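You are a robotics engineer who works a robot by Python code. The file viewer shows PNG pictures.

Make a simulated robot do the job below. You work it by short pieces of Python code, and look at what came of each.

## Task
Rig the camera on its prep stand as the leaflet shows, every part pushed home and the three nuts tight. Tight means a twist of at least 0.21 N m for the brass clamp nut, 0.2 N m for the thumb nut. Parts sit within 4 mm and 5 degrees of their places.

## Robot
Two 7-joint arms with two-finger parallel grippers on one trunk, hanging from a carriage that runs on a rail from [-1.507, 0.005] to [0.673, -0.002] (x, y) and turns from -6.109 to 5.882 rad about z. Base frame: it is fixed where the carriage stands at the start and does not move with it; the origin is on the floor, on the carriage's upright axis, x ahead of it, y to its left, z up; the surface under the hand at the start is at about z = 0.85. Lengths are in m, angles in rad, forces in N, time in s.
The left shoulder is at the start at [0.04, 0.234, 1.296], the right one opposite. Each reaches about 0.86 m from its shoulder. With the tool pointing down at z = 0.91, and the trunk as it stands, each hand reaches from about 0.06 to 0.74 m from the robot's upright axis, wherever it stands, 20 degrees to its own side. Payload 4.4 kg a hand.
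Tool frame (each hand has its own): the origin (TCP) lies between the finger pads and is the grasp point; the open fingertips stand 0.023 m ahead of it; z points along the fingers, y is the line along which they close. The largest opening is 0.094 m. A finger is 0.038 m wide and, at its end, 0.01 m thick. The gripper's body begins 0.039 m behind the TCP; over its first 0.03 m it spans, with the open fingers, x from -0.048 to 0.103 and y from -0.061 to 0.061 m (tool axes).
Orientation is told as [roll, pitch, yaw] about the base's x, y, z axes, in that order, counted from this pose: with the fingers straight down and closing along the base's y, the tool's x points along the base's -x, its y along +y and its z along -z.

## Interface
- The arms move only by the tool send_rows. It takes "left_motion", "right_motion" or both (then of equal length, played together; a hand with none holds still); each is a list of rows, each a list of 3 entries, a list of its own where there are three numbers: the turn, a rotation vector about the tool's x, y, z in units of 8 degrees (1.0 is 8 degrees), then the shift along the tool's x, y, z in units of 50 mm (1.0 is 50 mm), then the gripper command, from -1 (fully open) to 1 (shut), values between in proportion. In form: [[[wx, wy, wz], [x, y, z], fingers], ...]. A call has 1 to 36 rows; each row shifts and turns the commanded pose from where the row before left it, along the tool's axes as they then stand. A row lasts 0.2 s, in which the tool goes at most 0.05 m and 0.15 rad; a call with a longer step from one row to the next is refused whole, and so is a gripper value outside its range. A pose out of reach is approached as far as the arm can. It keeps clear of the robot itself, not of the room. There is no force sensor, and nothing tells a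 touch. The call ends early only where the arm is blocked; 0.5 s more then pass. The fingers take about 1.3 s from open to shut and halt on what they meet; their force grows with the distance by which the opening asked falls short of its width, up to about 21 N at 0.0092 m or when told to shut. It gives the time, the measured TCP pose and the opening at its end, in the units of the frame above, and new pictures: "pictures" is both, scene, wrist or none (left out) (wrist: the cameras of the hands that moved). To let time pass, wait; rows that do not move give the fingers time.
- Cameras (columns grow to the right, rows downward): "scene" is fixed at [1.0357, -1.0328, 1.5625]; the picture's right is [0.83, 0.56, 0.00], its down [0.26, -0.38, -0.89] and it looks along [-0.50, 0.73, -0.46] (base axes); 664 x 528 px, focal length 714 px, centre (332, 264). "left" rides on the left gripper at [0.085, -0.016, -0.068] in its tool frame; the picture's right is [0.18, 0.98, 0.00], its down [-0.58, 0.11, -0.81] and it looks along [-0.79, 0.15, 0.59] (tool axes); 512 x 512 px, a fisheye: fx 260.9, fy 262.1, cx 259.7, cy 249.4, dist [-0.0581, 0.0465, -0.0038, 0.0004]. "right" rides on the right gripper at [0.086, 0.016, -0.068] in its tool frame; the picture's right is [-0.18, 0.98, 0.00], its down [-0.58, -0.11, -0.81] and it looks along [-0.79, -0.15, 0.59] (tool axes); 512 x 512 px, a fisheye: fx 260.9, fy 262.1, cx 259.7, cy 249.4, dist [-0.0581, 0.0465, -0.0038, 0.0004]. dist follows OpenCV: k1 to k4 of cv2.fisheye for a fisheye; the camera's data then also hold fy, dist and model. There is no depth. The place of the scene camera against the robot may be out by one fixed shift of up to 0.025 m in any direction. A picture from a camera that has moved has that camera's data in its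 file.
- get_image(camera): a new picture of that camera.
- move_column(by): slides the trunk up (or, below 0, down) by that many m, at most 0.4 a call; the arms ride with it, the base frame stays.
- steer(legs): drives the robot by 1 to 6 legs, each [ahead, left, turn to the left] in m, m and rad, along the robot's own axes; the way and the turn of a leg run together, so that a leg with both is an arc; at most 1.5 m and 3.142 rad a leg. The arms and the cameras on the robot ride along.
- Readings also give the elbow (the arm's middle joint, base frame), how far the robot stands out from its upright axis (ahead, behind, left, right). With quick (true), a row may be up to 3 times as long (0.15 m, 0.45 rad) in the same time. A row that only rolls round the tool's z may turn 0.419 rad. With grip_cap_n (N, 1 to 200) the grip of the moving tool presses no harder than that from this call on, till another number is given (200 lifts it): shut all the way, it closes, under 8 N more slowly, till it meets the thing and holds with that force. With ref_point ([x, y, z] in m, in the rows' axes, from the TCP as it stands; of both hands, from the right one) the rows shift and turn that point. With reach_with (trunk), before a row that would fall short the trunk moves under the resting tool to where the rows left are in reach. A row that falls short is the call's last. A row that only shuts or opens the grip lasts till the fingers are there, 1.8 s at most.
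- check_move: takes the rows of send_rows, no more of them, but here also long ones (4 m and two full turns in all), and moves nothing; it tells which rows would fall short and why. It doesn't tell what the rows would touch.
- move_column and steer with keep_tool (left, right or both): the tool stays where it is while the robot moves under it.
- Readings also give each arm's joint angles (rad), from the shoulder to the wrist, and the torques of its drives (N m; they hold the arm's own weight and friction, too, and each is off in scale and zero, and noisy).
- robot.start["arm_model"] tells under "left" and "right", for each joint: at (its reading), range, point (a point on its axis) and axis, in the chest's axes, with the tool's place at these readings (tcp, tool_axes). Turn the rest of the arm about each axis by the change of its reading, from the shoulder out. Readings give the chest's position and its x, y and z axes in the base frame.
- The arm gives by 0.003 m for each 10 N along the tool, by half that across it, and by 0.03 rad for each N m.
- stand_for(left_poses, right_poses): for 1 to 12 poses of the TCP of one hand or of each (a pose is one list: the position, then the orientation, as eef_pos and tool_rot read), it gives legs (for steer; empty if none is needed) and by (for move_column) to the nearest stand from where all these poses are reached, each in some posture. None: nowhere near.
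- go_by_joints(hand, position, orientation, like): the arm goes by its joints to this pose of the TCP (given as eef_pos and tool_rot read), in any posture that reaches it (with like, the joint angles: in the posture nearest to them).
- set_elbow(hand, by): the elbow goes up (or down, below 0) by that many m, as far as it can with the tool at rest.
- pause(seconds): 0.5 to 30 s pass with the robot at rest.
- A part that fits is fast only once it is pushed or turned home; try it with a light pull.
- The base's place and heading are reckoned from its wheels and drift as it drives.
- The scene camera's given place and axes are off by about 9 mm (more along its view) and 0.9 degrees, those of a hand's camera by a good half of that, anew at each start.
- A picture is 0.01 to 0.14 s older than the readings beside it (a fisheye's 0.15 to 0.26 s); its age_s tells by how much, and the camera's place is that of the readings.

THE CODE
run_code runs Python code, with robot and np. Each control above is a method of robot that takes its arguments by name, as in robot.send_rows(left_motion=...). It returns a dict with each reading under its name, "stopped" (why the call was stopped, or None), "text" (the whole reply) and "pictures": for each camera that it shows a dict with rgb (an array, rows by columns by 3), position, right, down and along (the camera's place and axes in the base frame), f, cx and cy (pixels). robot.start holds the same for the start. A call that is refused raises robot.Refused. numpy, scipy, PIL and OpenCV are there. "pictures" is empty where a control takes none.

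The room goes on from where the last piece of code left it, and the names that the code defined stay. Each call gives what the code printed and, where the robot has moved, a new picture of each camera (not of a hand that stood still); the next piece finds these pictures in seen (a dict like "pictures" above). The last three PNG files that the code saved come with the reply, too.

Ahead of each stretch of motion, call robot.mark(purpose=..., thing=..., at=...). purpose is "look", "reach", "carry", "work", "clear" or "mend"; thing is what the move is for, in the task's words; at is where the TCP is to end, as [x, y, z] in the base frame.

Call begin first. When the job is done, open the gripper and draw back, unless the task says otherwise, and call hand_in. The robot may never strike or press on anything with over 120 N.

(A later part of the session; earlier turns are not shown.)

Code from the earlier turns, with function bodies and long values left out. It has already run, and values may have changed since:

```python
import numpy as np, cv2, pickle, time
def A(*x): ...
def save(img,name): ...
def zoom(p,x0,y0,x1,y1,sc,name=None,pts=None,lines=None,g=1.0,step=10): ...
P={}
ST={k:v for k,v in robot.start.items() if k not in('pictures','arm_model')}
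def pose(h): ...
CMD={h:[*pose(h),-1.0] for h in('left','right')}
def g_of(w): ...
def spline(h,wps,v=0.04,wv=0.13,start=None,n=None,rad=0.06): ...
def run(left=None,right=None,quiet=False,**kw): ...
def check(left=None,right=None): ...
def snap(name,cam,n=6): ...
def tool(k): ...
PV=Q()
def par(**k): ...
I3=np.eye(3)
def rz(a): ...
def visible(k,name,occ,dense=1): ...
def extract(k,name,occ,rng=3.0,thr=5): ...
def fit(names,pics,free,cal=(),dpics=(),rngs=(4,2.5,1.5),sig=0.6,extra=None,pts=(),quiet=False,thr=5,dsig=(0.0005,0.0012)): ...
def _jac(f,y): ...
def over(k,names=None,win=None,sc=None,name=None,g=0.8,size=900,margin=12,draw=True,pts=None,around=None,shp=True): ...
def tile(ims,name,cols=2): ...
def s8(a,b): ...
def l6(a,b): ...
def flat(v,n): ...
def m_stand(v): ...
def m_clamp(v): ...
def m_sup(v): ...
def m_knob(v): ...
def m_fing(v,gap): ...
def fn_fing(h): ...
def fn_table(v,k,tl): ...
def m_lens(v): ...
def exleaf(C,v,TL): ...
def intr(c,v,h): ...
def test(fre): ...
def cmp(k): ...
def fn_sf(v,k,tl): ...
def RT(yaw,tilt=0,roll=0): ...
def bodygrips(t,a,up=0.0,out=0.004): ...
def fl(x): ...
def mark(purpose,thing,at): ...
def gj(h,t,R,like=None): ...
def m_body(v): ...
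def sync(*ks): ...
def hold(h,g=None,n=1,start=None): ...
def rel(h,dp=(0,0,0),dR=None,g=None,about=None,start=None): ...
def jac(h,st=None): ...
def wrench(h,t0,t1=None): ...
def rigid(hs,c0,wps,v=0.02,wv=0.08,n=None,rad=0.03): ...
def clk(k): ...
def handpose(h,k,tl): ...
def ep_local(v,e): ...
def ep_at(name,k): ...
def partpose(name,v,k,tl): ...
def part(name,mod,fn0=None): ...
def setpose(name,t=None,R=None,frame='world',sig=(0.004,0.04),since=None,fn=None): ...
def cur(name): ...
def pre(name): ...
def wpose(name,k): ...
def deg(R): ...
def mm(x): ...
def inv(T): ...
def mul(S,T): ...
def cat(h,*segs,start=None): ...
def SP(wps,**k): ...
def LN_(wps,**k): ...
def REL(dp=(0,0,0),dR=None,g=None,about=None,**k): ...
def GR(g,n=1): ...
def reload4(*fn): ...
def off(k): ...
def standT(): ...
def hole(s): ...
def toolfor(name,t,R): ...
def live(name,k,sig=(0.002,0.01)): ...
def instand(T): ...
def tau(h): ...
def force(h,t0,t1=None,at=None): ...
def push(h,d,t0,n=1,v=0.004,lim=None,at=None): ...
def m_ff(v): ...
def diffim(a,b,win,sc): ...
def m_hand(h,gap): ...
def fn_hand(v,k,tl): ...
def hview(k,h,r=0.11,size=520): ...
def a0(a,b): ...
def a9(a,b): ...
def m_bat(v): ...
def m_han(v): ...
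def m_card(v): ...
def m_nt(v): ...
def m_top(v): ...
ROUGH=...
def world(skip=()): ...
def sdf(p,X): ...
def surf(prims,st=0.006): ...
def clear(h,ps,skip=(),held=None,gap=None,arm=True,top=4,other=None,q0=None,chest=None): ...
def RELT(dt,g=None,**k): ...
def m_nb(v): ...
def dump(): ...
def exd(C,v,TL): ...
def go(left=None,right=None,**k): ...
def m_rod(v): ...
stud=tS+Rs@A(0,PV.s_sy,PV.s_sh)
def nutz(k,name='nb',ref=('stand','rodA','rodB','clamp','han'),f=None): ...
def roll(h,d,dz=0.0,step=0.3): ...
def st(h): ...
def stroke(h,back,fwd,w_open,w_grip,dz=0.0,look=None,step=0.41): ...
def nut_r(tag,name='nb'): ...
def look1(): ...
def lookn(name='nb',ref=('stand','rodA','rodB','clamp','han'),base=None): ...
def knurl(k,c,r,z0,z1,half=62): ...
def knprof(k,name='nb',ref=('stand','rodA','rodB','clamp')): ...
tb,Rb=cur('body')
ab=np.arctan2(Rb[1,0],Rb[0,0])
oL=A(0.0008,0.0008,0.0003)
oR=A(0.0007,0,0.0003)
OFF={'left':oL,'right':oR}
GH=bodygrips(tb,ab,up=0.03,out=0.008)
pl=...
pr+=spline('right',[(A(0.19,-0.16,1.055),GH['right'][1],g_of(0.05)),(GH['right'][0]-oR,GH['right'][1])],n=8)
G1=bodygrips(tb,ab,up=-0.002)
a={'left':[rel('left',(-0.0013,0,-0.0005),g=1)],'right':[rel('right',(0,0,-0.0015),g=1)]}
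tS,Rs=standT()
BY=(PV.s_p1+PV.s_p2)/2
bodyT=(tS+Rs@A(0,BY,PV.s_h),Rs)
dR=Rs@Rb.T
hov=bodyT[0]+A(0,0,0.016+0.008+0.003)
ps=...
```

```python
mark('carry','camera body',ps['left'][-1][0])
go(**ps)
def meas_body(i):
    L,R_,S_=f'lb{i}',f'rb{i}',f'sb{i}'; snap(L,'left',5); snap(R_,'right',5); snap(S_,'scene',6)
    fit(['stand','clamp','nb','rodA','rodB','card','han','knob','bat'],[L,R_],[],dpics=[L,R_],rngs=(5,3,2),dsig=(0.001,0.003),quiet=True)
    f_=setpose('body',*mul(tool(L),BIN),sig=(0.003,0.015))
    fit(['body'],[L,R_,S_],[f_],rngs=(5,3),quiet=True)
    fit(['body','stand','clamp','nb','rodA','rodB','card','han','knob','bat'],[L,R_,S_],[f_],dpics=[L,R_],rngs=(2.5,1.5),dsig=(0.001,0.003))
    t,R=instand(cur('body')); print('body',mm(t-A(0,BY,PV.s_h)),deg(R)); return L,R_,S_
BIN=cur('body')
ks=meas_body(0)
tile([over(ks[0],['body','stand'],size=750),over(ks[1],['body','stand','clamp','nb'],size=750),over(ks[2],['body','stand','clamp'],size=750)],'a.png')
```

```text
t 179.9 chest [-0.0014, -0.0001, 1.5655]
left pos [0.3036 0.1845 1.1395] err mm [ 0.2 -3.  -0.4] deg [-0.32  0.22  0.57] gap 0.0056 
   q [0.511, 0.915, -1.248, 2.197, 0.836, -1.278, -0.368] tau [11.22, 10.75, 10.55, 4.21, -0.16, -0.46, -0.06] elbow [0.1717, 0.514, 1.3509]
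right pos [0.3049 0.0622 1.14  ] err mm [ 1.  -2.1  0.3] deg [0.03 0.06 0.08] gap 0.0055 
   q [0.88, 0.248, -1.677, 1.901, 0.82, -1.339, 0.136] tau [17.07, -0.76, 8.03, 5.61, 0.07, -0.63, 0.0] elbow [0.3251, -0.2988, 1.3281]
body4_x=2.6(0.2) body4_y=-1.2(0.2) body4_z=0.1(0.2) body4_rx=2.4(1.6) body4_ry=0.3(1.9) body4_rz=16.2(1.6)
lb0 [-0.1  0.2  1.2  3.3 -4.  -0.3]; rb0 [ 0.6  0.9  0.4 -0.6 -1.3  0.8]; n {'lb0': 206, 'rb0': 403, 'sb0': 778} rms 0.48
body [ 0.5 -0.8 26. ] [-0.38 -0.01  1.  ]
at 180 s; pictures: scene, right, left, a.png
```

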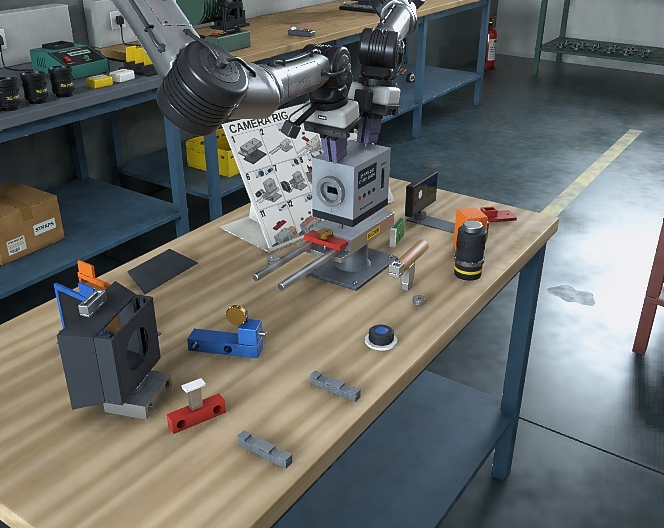

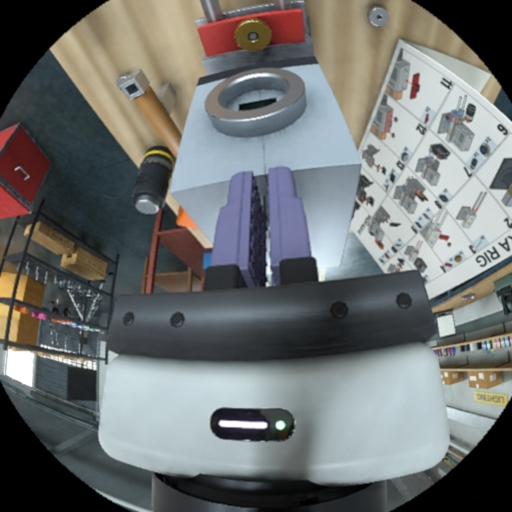

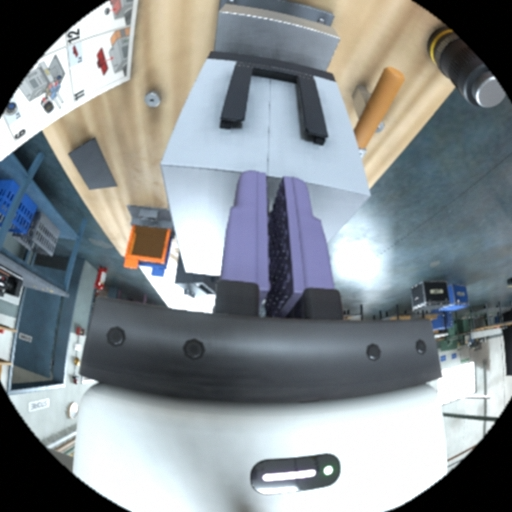

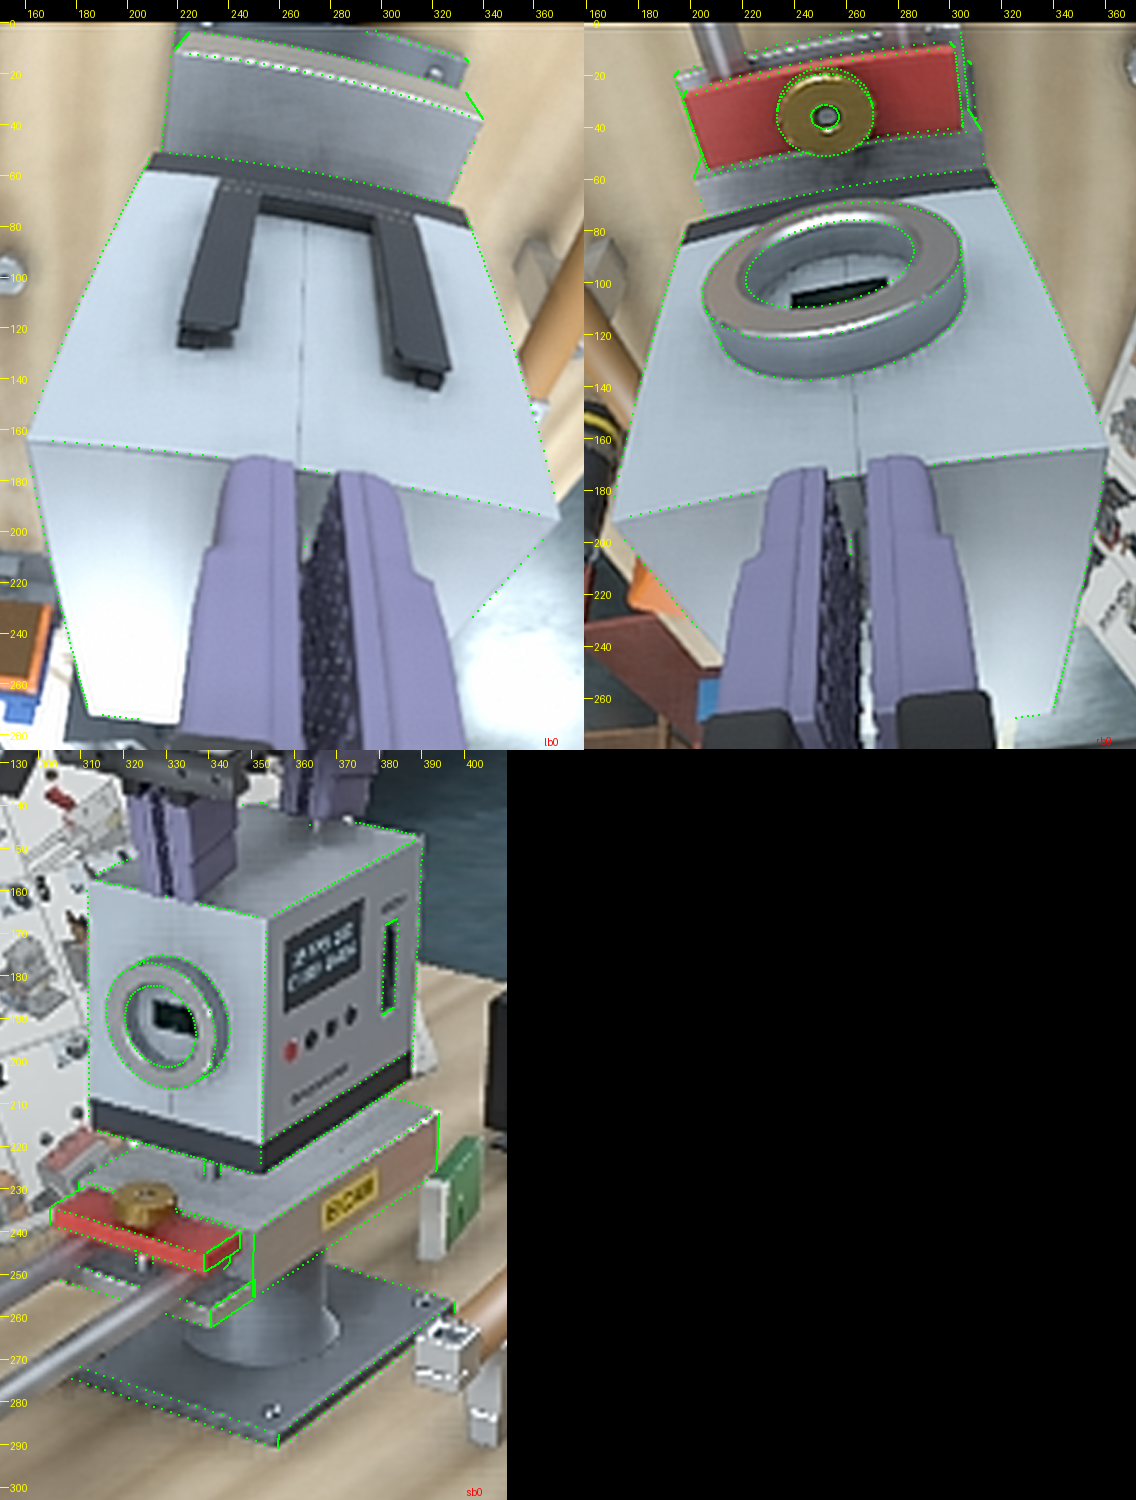

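```python
def both(T0,T1,**k):
    return rigid(['left','right'],T0[0],[(T1[0],T1[1]@T0[1].T)],**k)
tb0={h:tau(h) for h in('left','right')}
ps=both(cur('body'),(bodyT[0]+A(0,0,0.018),Rs),v=0.003)
for h in ps: ps[h]+=cat(h,GR(1,1),REL((0,0,-0.010),v=0.002),start=ps[h][-1])
go(**ps)
for h in ps: print(h,force(h,tb0[h]))
ks=meas_body(1)
```

```text
t 181.9 chest [-0.0014, -0.0003, 1.5655]
left pos [0.3035 0.1846 1.1213] err mm [-0.6 -2.7 -1. ] deg [-0.12  0.15  0.09] gap 0.0056 
   q [0.499, 0.901, -1.265, 2.154, 0.815, -1.253, -0.407] tau [11.47, 8.84, 10.41, 5.37, -0.1, 0.19, 0.03] elbow [0.1705, 0.5074, 1.3447]
right pos [0.3024 0.063  1.1209] err mm [ 0.1 -1.1 -0.3] deg [-0.52 -0.06 -0.15] gap 0.0055 
   q [0.85, 0.244, -1.689, 1.864, 0.787, -1.314, 0.143] tau [16.38, -3.23, 8.73, 6.53, 0.08, 0.11, 0.03] elbow [0.3145, -0.2933, 1.3209]
left [-0.5  4.1  0.1]
right [ 0.8 -4.7 -0.3]
body5_x=2.8(0.2) body5_y=-1.5(0.2) body5_z=-1.0(0.2) body5_rx=-0.7(1.6) body5_ry=0.5(1.9) body5_rz=18.0(1.6)
lb1 [ 0.5  1.4  2.2 -0.1 -7.   1.3]; rb1 [ 0.3  1.1  1.5  2.5 -2.9  1.8]; n {'lb1': 214, 'rb1': 396, 'sb1': 773} rms 0.49
body [-0.2  0.7  8.7] [-0.08 -0.25 -0.26]
at 182 s; pictures: scene, right, left
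```

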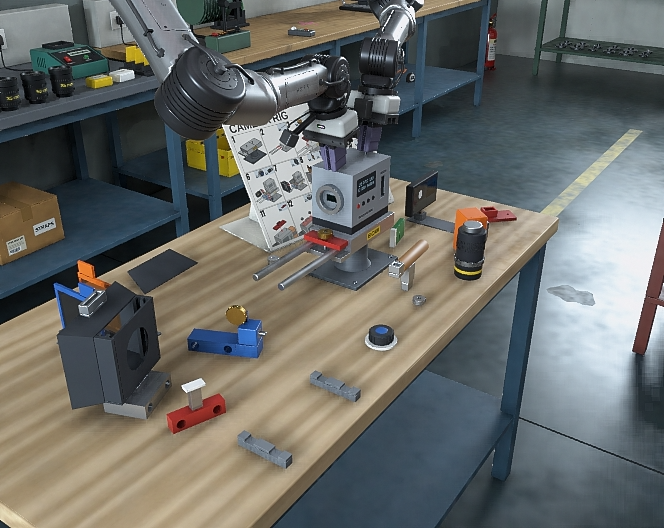

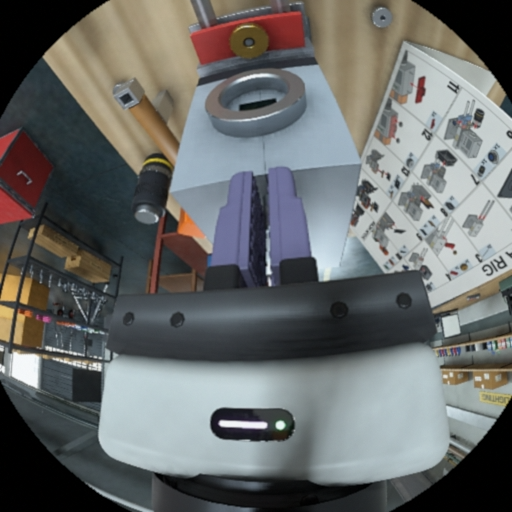

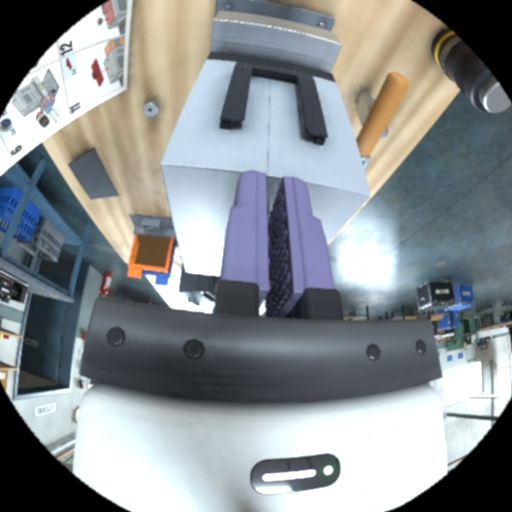

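```python
def push2(d,n=1,v=0.003):
    for i in range(n):
        run(**{h:cat(h,REL(d,v=v)) for h in('left','right')},quiet=True)
        print(*[f"{h} z {mm(pose(h)[0][2])} err {mm(pose(h)[0]-CMD[h][0])} F {force(h,tb0[h])}" for h in('left','right')])
mark('work','camera body',CMD['left'][0]-A(0,0,0.009))
push2((0,0,-0.009)); push2((0,0,-0.004),n=2)
run(left=hold('left'),right=hold('right'),quiet=True)
ks=meas_body(2)
tile([over(ks[2],['body','stand'],size=750,draw=False),over(ks[1],['body','stand','clamp','nb'],size=750)],'a.png')
```

```text
left z 1115.4 err [ 0.  -2.6  2.1] F [-1.8  5.1  4. ] right z 1113.3 err [-0.1 -1.3  1.1] F [ 1.1 -7.   3.1]
left z 1115.3 err [ 0.  -2.7  6. ] F [-3.4  5.6 15.6] right z 1113.2 err [-0.1 -1.5  5. ] F [-0.4 -9.9 14.6]
left z 1111.8 err [-0.1 -2.9  6.5] F [-4.7  5.6 18.8] right z 1112.0 err [ 0.5 -0.6  7.8] F [ -0.2 -10.2  20. ]
body6_x=2.9(0.2) body6_y=-0.8(0.2) body6_z=1.3(0.2) body6_rx=6.5(1.7) body6_ry=2.1(2.0) body6_rz=23.9(1.6)
lb2 [ 0.5  1.1  0.1  1.4 -3.9  0.1]; rb2 [ 1.   1.2  1.  -0.6 -2.2  3. ]; n {'lb2': 201, 'rb2': 408, 'sb2': 758} rms 0.48
body [ 0.1  0.4 -0.4] [-0.14 -0.09  0.01]
at 185 s; pictures: scene, right, left, a.png
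```

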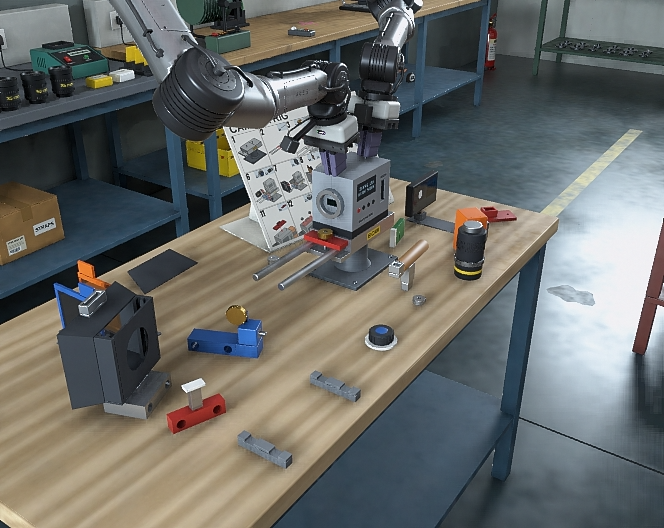

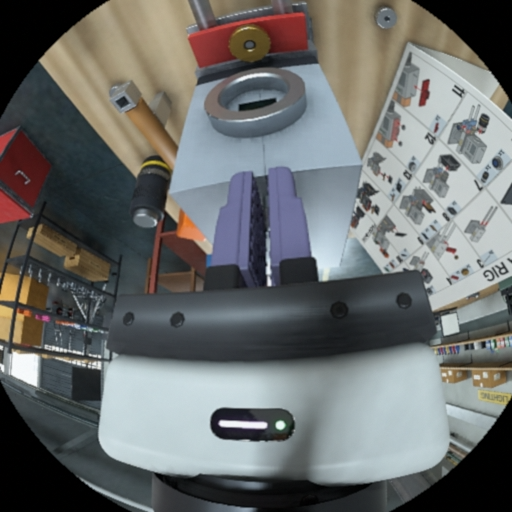

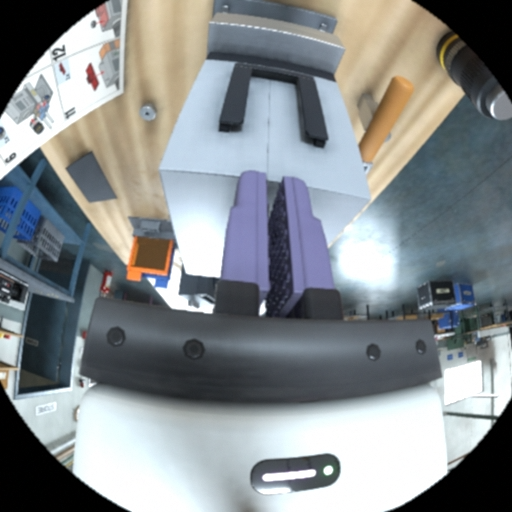

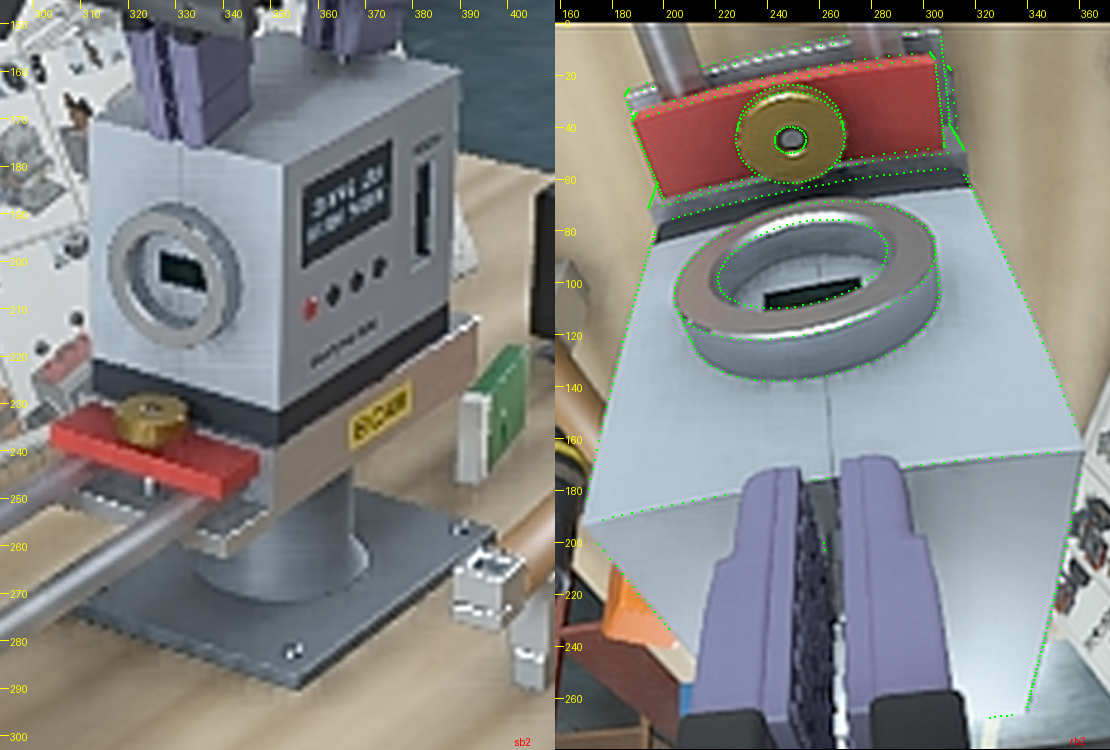

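```python
push2((0,0,0.0115),v=0.004)
run(left=hold('left'),right=hold('right'),quiet=True)
ks=meas_body(3)
```

```text
left z 1116.7 err [-1.2 -1.  -0.1] F [ 0.5  2.5 -2.4] right z 1116.8 err [ 2.1 -0.9  1.1] F [-0.2 -4.2  2.8]
body7_x=3.2(0.2) body7_y=-1.6(0.2) body7_z=2.1(0.2) body7_rx=-1.2(1.6) body7_ry=1.9(1.9) body7_rz=26.4(1.6)
lb3 [ 0.2  0.6  0.8  1.  -2.5 -0.5]; rb3 [ 0.5  1.6  0.1 -0.8 -0.6  2. ]; n {'lb3': 212, 'rb3': 405, 'sb3': 761} rms 0.48
body [-0.3  0.7  4. ] [-0.06 -0.09  0.42]
at 186 s; pictures: scene, right, left
```

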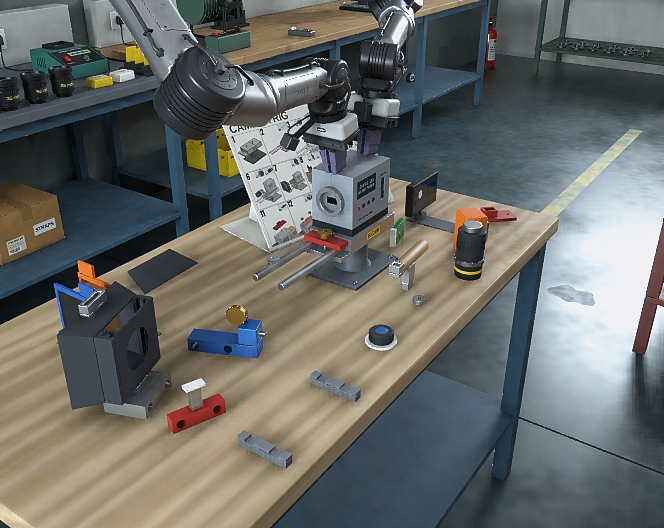

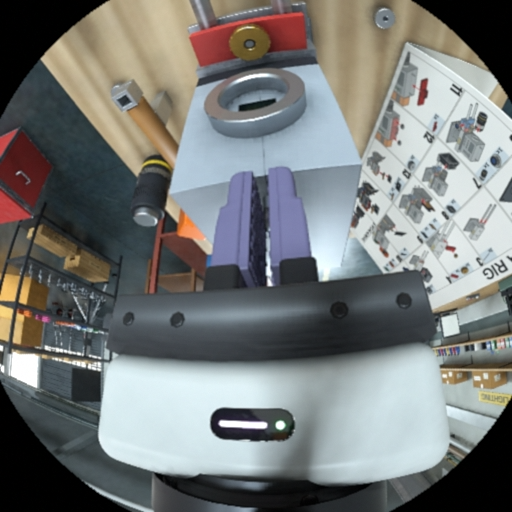

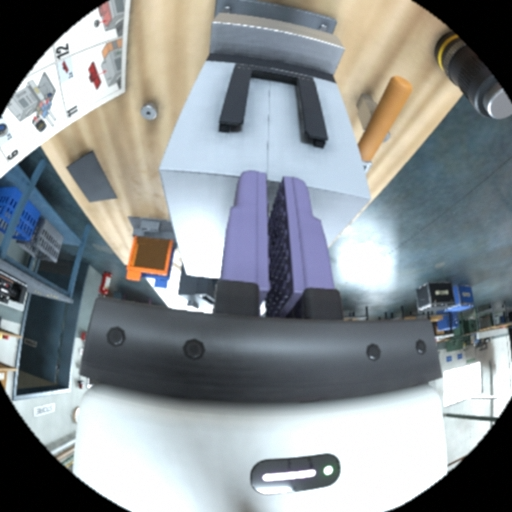

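```python
push2((0,0,-0.012),v=0.004); push2((0,0,-0.0035),n=2)
run(left=hold('left'),right=hold('right'),quiet=True)
ks=meas_body(4)
```

```text
left z 1113.2 err [-0.4 -2.4  8.4] F [-5.4  5.4 21.1] right z 1112.1 err [ 0.9 -1.4  8.4] F [-1.6 -9.2 21.5]
left z 1112.9 err [-0.3 -2.4 11.6] F [-7.   7.7 26.9] right z 1112.1 err [ 1.  -1.4 11.9] F [ -3.6 -12.   31.5]
left z 1112.9 err [-0.3 -2.4 15.1] F [-9.3  7.9 39.5] right z 1112.1 err [ 1.  -1.5 15.4] F [ -6.  -14.4  42.1]
body8_x=2.9(0.2) body8_y=-0.7(0.2) body8_z=1.7(0.2) body8_rx=6.4(1.7) body8_ry=3.2(2.0) body8_rz=25.8(1.6)
lb4 [-0.2  1.7  0.1  2.1 -2.3  0.1]; rb4 [ 0.6  1.9  0.2  0.6 -0.2  1.8]; n {'lb4': 194, 'rb4': 413, 'sb4': 757} rms 0.49
body [-0.4  0.4 -0.3] [-0.13 -0.02  0.12]
at 188 s; pictures: scene, right, left
```

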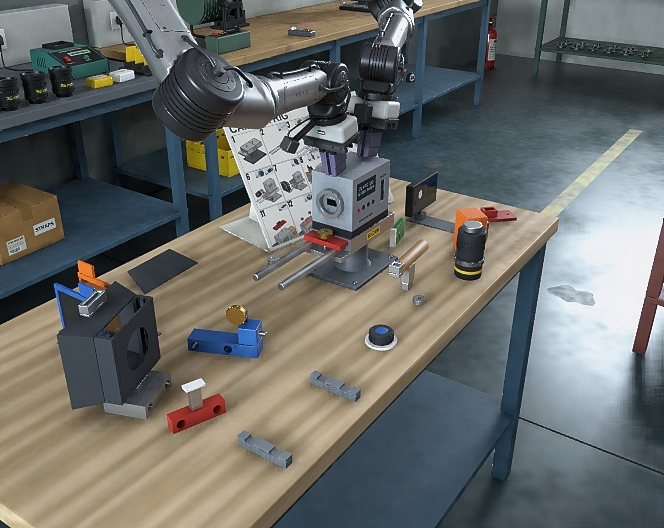

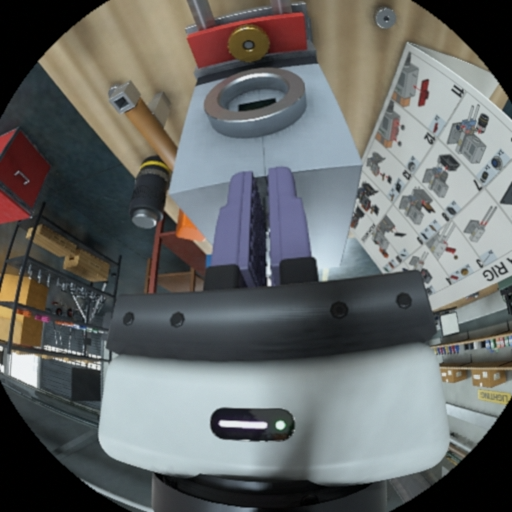

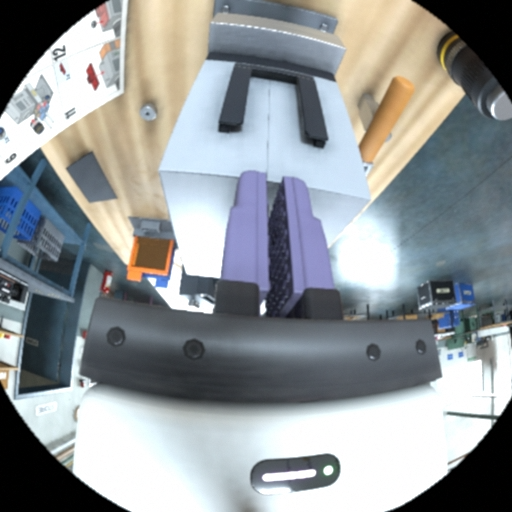

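```python
push2((0,0,0.018),v=0.005)
run(left=hold('left'),right=hold('right'),quiet=True)
ks=meas_body(5)
```

```text
left z 1114.6 err [-1.5 -3.  -1.2] F [ 0.2  5.1 -2. ] right z 1115.9 err [ 1.9 -1.   1.2] F [-0.4 -5.3  1.9]
body9_x=3.2(0.2) body9_y=-1.5(0.2) body9_z=2.3(0.2) body9_rx=-0.3(1.6) body9_ry=3.3(1.9) body9_rz=29.5(1.6)
lb5 [ 0.4  1.4  0.7  0.9 -2.7 -0.6]; rb5 [ 0.5  1.2 -0.   0.6 -0.4  2.5]; n {'lb5': 207, 'rb5': 406, 'sb5': 768} rms 0.48
body [-0.2  0.6  3.3] [0.05 0.03 0.54]
at 190 s; pictures: scene, right, left
```

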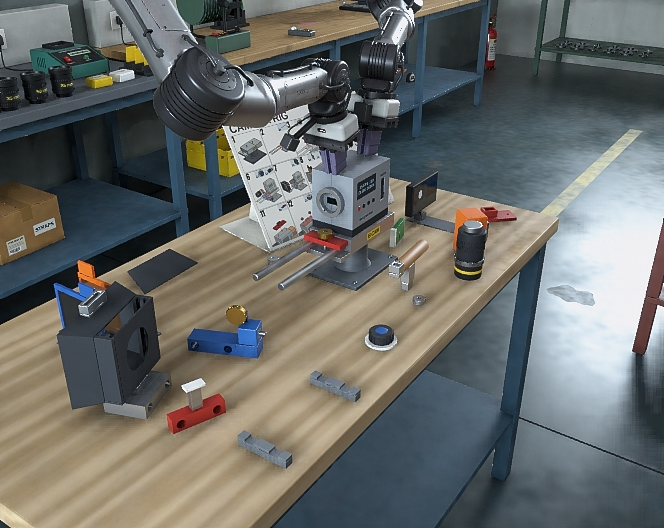

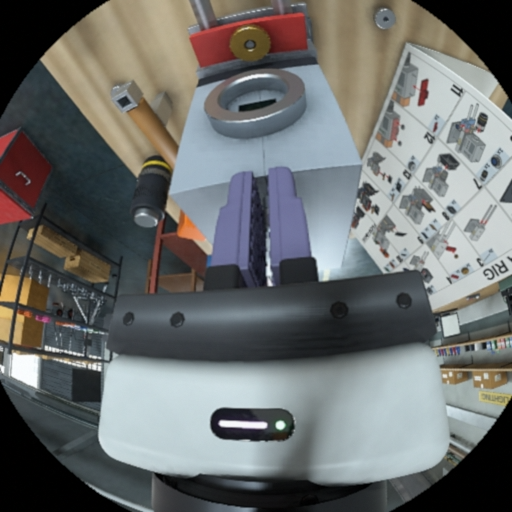

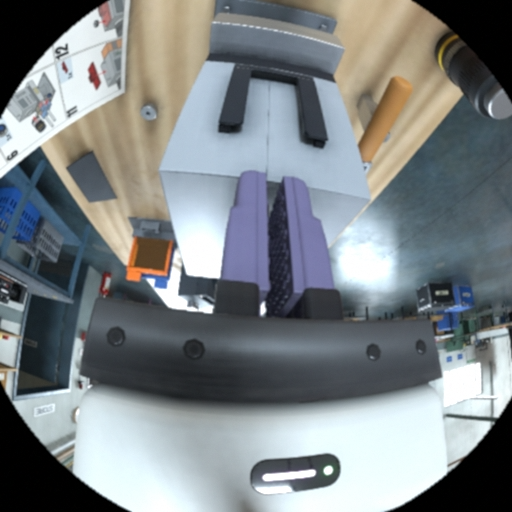

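```python
push2((0,0,-0.005),v=0.003)
mark('clear','camera body',CMD['left'][0]+A(0,0.01,0.03))
run(left=hold('left',g_of(0.04)),right=hold('right',g_of(0.04)),quiet=True)
par(bdx=(0,0.0005),bdy=(0.0004,0.0005),bda=(0,0.005))
setpose('body',fn=lambda v:mul(flat(v,'st'),(A(v.bdx,BY+v.bdy,v.s_h-0.0002),rz(v.bda))),since=ST['clock']-0.01)
tu,Ru=cur('sup'); ua=np.degrees(PV.sua); RU=RT(ua+90,13)
gU=tu+Ru@A(0,-0.006,0.033); DZ=0.08
tl_=cur('lens')[0]; RL=RT(0); gL=tl_+A(0,0,0.115-0.034)
pr=cat('right',REL((0,-0.012,0.028),v=0.015),SP([(A(0.33,-0.08,1.14),RT(100,12),-1),(gU-RU[:,2]*0.07+A(0,0,DZ),RU)],v=0.045))
pl=cat('left',REL((0,0.012,0.028),v=0.015),SP([(A(0.40,0.23,1.15),RT(-60,6),g_of(0.08)),(gL+A(0,0,0.075+DZ),RL)],v=0.04))
clear('right',pr,top=3); clear('left',pl,top=3); check(left=pl,right=pr); print(len(pl),len(pr))
chn=(np.array(ST['chest position'])-A(0,0,DZ),I3)
clear('right',[(gU,RU,-1)],chest=chn,top=4,skip=('table',)); clear('left',[(gL,RL,g_of(0.075))],chest=chn,top=4)
```

```text
left z 1112.0 err [-1.6 -1.8  1.2] F [-0.3  4.1  0.1] right z 1111.8 err [ 1.4 -0.5  2.1] F [ 1.1 -5.7  5.5]
right [('body/hand', np.float64(7.2), 0), ('matte/hand', np.float64(41.7), 14), ('sup/hand', np.float64(95.8), 14)] ik 0.0 [ 0.98  0.98 -1.85  1.37  1.55 -0.92 -2.39]
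left [('body/hand', np.float64(8.5), 0), ('lens/hand', np.float64(99.8), 15), ('bat/hand', np.float64(118.7), 15)] ik 0.0 [ 0.64  0.57 -0.95  1.38  0.84 -1.44  0.62]
every row is in reach
16 15
right [('sup/hand', np.float64(3.0), 0), ('matte/hand', np.float64(29.5), 0), ('matte/arm', np.float64(33.9), 0), ('rests/hand', np.float64(54.5), 0)] ik 0.001 [ 0.68  0.87 -1.52  1.17  1.41 -0.95 -2.48]
left [('lens/hand', np.float64(8.4), 0), ('bat/hand', np.float64(19.6), 0), ('han/hand', np.float64(51.2), 0), ('table/hand', np.float64(58.5), 0)] ik 0.0 [ 0.6   0.47 -0.97  1.14  0.79 -1.27  0.52]
at 192 s; pictures: scene, right, left
```

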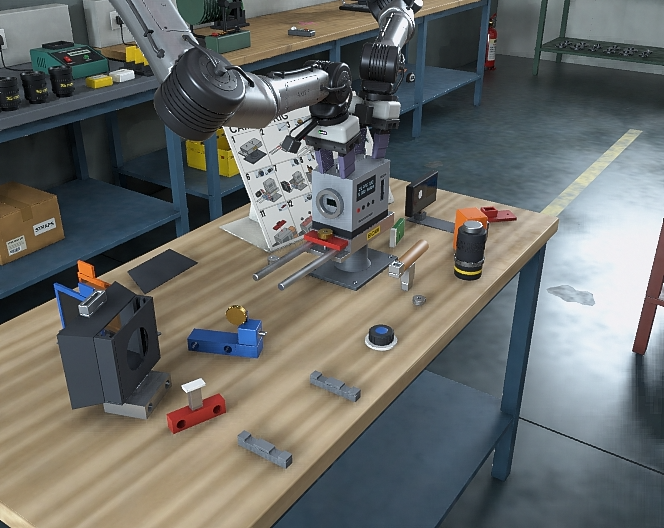

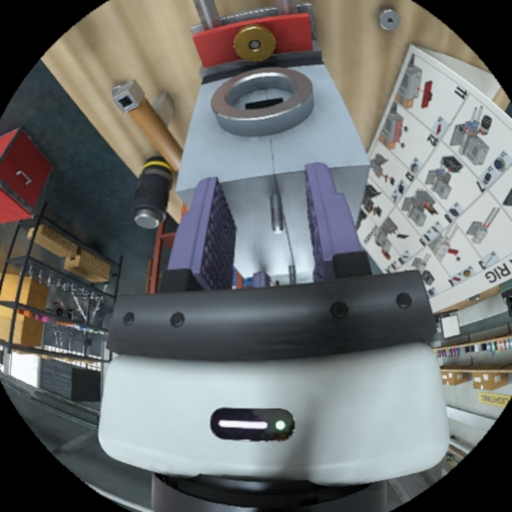

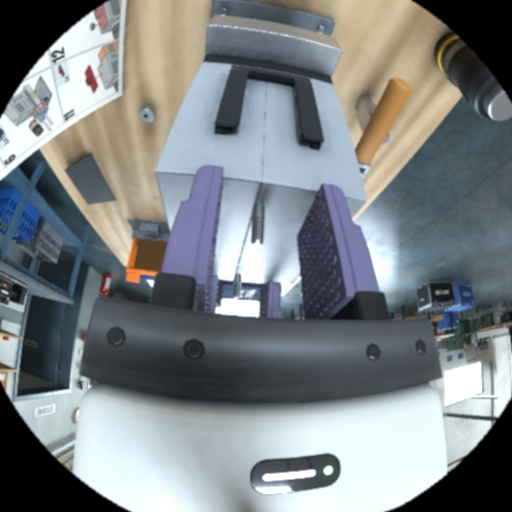

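```python
import inspect, glob
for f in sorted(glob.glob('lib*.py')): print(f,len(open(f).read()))
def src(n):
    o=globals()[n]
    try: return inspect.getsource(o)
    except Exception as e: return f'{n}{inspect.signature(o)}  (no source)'
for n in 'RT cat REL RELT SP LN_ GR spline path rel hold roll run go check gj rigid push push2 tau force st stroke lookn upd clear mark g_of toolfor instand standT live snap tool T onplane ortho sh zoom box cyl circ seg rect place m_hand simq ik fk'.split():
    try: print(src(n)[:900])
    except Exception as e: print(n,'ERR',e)
```

```text
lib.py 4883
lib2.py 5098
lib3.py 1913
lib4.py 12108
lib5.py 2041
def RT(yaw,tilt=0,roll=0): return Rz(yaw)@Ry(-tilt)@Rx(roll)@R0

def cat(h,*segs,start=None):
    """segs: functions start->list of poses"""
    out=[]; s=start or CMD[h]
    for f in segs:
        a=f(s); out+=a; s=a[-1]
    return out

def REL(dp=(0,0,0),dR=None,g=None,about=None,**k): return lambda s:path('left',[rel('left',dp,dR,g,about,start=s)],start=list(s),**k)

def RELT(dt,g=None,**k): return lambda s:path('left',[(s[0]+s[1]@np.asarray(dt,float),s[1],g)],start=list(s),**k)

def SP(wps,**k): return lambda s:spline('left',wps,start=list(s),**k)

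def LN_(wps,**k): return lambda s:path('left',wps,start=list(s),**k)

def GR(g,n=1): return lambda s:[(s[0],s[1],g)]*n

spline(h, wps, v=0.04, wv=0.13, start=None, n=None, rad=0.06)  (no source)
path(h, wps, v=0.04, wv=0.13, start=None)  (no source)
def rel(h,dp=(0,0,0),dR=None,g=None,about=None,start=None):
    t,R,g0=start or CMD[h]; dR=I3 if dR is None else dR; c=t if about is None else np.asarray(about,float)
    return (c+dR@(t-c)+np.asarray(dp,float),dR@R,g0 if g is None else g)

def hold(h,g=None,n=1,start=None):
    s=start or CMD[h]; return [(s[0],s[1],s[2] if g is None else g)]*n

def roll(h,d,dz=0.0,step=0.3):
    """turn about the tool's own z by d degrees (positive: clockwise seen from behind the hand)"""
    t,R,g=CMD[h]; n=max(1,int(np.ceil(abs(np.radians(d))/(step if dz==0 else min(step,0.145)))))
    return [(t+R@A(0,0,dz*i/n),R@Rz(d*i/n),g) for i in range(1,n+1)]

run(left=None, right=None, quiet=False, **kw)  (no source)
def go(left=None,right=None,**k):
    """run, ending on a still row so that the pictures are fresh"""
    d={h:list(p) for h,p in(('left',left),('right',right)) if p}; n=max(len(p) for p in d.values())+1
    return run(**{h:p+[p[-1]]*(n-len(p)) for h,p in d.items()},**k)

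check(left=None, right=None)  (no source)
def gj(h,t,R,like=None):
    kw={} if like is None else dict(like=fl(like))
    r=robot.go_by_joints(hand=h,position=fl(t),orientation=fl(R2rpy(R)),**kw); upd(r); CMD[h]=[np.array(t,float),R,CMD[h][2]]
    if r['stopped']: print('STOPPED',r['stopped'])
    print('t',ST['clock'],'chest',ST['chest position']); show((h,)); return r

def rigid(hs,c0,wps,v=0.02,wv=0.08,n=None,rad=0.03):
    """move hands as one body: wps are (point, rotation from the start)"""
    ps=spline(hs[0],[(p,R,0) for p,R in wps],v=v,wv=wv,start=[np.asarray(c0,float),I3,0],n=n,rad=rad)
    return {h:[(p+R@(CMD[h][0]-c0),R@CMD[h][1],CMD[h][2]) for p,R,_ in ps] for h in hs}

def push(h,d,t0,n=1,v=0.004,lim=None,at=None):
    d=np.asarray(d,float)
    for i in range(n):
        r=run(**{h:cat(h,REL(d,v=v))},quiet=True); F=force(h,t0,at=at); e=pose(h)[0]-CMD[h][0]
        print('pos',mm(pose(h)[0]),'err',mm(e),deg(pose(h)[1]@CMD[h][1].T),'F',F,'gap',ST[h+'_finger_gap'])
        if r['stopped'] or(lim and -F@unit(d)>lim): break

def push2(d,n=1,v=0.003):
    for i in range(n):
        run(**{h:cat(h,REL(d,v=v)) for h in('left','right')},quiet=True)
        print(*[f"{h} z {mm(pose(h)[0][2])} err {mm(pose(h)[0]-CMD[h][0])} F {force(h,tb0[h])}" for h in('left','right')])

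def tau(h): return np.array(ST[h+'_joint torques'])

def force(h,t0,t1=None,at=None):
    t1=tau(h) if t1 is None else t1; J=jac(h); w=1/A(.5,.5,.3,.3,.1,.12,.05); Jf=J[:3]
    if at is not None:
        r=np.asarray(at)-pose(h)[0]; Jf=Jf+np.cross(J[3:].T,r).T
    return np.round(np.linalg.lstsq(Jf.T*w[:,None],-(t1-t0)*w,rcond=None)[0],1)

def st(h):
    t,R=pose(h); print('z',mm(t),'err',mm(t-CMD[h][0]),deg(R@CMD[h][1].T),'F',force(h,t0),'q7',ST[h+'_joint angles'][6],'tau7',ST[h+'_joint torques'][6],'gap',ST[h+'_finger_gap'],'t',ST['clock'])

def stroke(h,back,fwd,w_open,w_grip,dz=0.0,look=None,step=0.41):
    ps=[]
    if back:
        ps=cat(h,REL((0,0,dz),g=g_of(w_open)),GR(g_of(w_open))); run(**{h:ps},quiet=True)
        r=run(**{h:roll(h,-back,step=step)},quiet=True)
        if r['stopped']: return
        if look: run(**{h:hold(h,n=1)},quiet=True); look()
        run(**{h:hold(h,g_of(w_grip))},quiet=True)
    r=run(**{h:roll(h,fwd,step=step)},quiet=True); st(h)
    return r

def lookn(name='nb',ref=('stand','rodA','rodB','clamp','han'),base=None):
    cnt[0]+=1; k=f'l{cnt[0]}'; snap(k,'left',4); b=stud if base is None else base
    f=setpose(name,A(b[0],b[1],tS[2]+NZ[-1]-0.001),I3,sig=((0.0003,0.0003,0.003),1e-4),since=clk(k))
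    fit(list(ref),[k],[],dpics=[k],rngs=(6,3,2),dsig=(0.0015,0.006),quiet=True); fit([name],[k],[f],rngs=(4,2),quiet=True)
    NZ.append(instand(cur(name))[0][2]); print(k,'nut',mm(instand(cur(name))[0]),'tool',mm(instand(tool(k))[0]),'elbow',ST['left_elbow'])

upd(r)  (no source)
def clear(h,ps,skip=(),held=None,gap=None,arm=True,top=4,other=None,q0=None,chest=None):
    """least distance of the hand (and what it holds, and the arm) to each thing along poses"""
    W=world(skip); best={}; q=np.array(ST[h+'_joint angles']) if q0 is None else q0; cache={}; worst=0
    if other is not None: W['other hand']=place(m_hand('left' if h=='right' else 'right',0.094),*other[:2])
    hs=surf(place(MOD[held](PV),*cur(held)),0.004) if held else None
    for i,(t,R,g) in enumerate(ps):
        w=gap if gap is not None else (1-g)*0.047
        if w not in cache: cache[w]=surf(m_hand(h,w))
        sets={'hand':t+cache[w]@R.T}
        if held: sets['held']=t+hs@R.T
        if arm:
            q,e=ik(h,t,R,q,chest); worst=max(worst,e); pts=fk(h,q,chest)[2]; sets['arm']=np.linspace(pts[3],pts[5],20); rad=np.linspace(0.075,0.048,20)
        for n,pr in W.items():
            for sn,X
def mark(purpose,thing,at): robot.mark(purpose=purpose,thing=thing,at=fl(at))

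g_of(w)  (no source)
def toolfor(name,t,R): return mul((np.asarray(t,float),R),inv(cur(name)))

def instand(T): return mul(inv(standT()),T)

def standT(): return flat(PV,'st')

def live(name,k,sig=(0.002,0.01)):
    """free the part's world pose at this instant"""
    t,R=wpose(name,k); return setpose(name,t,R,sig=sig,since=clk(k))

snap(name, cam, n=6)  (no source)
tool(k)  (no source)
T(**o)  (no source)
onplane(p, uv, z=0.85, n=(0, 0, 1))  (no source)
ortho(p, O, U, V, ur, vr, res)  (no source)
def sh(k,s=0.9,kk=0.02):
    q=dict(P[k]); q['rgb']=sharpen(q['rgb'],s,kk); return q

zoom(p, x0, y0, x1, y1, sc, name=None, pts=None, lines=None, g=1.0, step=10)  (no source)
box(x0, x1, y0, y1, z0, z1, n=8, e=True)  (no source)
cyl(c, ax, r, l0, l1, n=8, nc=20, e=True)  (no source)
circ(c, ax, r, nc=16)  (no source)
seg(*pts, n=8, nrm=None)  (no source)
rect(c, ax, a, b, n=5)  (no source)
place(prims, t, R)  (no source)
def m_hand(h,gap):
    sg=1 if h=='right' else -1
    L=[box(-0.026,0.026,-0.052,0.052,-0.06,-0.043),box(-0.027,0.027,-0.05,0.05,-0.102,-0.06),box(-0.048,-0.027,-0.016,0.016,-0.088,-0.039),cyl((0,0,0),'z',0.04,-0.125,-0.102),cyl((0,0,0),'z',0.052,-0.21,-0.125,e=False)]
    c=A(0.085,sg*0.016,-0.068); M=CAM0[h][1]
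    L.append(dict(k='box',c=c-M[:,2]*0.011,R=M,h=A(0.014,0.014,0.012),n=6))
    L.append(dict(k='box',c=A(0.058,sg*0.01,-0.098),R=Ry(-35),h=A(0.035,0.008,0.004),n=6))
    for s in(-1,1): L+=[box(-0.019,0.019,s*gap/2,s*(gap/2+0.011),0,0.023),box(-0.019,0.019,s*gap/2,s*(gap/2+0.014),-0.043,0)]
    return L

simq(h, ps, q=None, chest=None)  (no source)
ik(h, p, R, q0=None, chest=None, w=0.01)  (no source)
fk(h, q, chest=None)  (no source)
at 192 s; pictures: none, as the robot has not moved
```

```python
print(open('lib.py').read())
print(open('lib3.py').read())
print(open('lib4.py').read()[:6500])
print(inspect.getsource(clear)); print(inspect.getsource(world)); print(ROUGH.keys())
snap('s23','scene',6); save(zoom(P['s23'],0,0,664,528,1.8,step=50),'a.png')
```

```text
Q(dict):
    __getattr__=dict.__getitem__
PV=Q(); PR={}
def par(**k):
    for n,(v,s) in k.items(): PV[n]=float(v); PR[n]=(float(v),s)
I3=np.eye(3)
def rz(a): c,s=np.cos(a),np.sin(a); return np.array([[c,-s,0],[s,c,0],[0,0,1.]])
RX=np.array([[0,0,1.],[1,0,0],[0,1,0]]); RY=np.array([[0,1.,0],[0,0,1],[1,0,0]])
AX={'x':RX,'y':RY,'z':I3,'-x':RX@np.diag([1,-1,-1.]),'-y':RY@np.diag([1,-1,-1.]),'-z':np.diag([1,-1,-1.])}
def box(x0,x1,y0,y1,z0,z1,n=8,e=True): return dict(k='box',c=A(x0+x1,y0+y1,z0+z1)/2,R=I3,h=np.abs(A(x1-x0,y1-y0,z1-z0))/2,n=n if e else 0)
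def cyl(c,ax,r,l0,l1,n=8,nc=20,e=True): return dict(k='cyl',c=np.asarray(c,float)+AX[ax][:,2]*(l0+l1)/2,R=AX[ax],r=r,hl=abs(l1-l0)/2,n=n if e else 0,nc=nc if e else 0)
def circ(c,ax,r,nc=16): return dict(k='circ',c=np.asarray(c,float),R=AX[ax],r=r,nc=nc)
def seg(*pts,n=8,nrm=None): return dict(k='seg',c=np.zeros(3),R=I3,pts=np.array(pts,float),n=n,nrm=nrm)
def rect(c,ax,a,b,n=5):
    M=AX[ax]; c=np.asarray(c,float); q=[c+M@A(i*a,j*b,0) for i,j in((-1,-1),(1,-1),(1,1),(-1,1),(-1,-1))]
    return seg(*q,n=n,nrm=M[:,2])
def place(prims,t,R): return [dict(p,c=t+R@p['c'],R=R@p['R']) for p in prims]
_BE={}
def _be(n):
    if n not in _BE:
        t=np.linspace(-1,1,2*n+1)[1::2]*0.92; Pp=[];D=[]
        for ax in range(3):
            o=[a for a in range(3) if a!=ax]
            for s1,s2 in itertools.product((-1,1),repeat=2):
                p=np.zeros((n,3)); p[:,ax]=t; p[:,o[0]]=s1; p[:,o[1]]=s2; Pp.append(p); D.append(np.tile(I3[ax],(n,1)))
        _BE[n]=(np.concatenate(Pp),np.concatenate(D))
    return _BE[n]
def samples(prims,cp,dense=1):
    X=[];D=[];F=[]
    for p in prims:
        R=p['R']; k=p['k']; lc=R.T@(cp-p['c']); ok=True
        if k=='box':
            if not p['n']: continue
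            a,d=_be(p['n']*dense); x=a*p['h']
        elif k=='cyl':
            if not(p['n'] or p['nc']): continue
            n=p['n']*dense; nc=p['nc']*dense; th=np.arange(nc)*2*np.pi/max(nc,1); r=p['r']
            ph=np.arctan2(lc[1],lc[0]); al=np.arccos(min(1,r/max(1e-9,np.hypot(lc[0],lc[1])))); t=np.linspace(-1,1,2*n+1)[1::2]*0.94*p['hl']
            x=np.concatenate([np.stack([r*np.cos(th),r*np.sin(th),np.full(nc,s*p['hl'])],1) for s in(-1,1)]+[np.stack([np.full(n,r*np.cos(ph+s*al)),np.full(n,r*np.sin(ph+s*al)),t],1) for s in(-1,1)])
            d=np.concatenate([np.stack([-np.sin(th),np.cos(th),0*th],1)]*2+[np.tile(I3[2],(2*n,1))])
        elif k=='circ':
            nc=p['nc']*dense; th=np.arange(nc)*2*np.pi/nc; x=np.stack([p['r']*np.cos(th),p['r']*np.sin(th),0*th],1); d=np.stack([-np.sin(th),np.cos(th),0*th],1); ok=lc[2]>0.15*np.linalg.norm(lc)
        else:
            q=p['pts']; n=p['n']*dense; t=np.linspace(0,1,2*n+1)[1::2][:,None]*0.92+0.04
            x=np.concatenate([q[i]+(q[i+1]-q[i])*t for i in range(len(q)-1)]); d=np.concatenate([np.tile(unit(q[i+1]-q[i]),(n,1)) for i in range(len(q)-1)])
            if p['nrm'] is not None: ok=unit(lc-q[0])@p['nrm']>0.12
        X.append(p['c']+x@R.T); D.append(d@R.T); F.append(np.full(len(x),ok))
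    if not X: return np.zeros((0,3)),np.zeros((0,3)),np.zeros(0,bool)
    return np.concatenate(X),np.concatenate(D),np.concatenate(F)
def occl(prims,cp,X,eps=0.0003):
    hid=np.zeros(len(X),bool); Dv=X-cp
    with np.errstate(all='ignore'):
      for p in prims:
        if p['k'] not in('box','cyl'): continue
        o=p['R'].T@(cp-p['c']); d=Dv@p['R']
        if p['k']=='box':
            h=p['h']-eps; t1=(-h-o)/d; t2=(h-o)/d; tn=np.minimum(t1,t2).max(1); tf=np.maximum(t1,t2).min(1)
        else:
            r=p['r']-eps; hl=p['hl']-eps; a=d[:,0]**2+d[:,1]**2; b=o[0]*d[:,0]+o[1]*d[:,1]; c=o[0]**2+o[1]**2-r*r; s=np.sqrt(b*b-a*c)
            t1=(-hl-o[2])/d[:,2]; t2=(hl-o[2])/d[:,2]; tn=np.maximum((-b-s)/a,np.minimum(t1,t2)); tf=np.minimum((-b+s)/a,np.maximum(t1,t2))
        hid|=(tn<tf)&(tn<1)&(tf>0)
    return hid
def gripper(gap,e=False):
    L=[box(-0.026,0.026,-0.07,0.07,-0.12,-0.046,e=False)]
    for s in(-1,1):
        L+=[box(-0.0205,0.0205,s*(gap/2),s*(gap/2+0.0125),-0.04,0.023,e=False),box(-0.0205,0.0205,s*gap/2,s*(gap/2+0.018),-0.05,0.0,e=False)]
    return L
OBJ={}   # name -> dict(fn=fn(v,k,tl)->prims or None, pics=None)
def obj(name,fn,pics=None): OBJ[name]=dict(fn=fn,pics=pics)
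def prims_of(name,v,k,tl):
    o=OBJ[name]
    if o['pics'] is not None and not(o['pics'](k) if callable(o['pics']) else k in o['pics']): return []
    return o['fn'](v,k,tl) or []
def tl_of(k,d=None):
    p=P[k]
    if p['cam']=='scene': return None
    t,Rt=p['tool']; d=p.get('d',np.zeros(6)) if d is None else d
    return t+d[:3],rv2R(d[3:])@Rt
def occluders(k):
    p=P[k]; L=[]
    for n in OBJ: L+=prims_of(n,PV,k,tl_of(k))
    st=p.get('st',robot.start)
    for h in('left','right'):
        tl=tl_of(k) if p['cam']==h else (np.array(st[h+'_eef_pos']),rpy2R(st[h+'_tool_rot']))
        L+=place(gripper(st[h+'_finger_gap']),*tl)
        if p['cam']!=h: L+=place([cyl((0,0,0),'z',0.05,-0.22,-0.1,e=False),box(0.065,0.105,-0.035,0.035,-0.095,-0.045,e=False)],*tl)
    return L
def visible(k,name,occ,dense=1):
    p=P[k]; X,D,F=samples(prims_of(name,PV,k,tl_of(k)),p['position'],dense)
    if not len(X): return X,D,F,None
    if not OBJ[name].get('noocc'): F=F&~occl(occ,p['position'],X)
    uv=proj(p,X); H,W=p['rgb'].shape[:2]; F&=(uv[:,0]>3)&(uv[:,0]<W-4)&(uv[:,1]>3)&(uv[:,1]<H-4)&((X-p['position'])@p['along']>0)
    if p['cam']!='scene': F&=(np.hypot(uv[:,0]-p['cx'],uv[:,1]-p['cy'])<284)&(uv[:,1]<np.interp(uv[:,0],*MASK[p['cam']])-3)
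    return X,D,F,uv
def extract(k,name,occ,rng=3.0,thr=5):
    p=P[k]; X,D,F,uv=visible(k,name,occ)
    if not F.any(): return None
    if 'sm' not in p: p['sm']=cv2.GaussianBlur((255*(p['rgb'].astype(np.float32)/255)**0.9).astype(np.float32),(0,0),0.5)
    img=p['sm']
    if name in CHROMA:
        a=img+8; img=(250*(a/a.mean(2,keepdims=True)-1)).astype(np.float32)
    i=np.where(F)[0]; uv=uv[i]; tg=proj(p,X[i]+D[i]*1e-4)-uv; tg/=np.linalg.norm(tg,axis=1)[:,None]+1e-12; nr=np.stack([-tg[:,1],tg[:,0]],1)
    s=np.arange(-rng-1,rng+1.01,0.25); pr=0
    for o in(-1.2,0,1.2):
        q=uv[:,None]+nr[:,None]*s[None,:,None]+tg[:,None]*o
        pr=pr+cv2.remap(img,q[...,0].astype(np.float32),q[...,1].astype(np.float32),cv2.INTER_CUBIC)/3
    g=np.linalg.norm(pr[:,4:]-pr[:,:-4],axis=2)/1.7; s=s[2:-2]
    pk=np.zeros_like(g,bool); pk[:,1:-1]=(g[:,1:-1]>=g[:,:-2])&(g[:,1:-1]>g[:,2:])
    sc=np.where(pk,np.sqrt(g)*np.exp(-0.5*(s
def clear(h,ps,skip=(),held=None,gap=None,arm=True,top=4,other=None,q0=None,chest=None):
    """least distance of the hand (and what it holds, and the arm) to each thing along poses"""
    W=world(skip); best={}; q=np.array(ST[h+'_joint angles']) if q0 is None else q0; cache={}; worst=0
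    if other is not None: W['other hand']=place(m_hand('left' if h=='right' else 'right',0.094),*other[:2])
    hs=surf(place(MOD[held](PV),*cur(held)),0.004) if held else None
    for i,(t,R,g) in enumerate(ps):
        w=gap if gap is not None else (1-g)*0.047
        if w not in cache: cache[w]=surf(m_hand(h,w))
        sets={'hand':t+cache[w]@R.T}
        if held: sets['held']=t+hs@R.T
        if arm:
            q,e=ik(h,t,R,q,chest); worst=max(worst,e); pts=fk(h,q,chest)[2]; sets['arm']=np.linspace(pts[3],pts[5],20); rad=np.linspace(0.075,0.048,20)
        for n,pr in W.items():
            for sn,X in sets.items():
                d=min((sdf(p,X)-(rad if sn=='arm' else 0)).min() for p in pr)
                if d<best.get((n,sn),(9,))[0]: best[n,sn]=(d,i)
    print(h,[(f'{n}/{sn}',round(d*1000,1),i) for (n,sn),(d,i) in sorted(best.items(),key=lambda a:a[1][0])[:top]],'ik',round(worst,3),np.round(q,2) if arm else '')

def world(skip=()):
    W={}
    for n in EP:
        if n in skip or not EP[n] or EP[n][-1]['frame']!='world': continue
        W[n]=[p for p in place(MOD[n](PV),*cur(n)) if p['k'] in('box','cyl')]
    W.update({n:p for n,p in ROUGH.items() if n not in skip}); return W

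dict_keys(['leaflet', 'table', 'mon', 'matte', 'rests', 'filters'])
at 192 s; pictures: a.png
```

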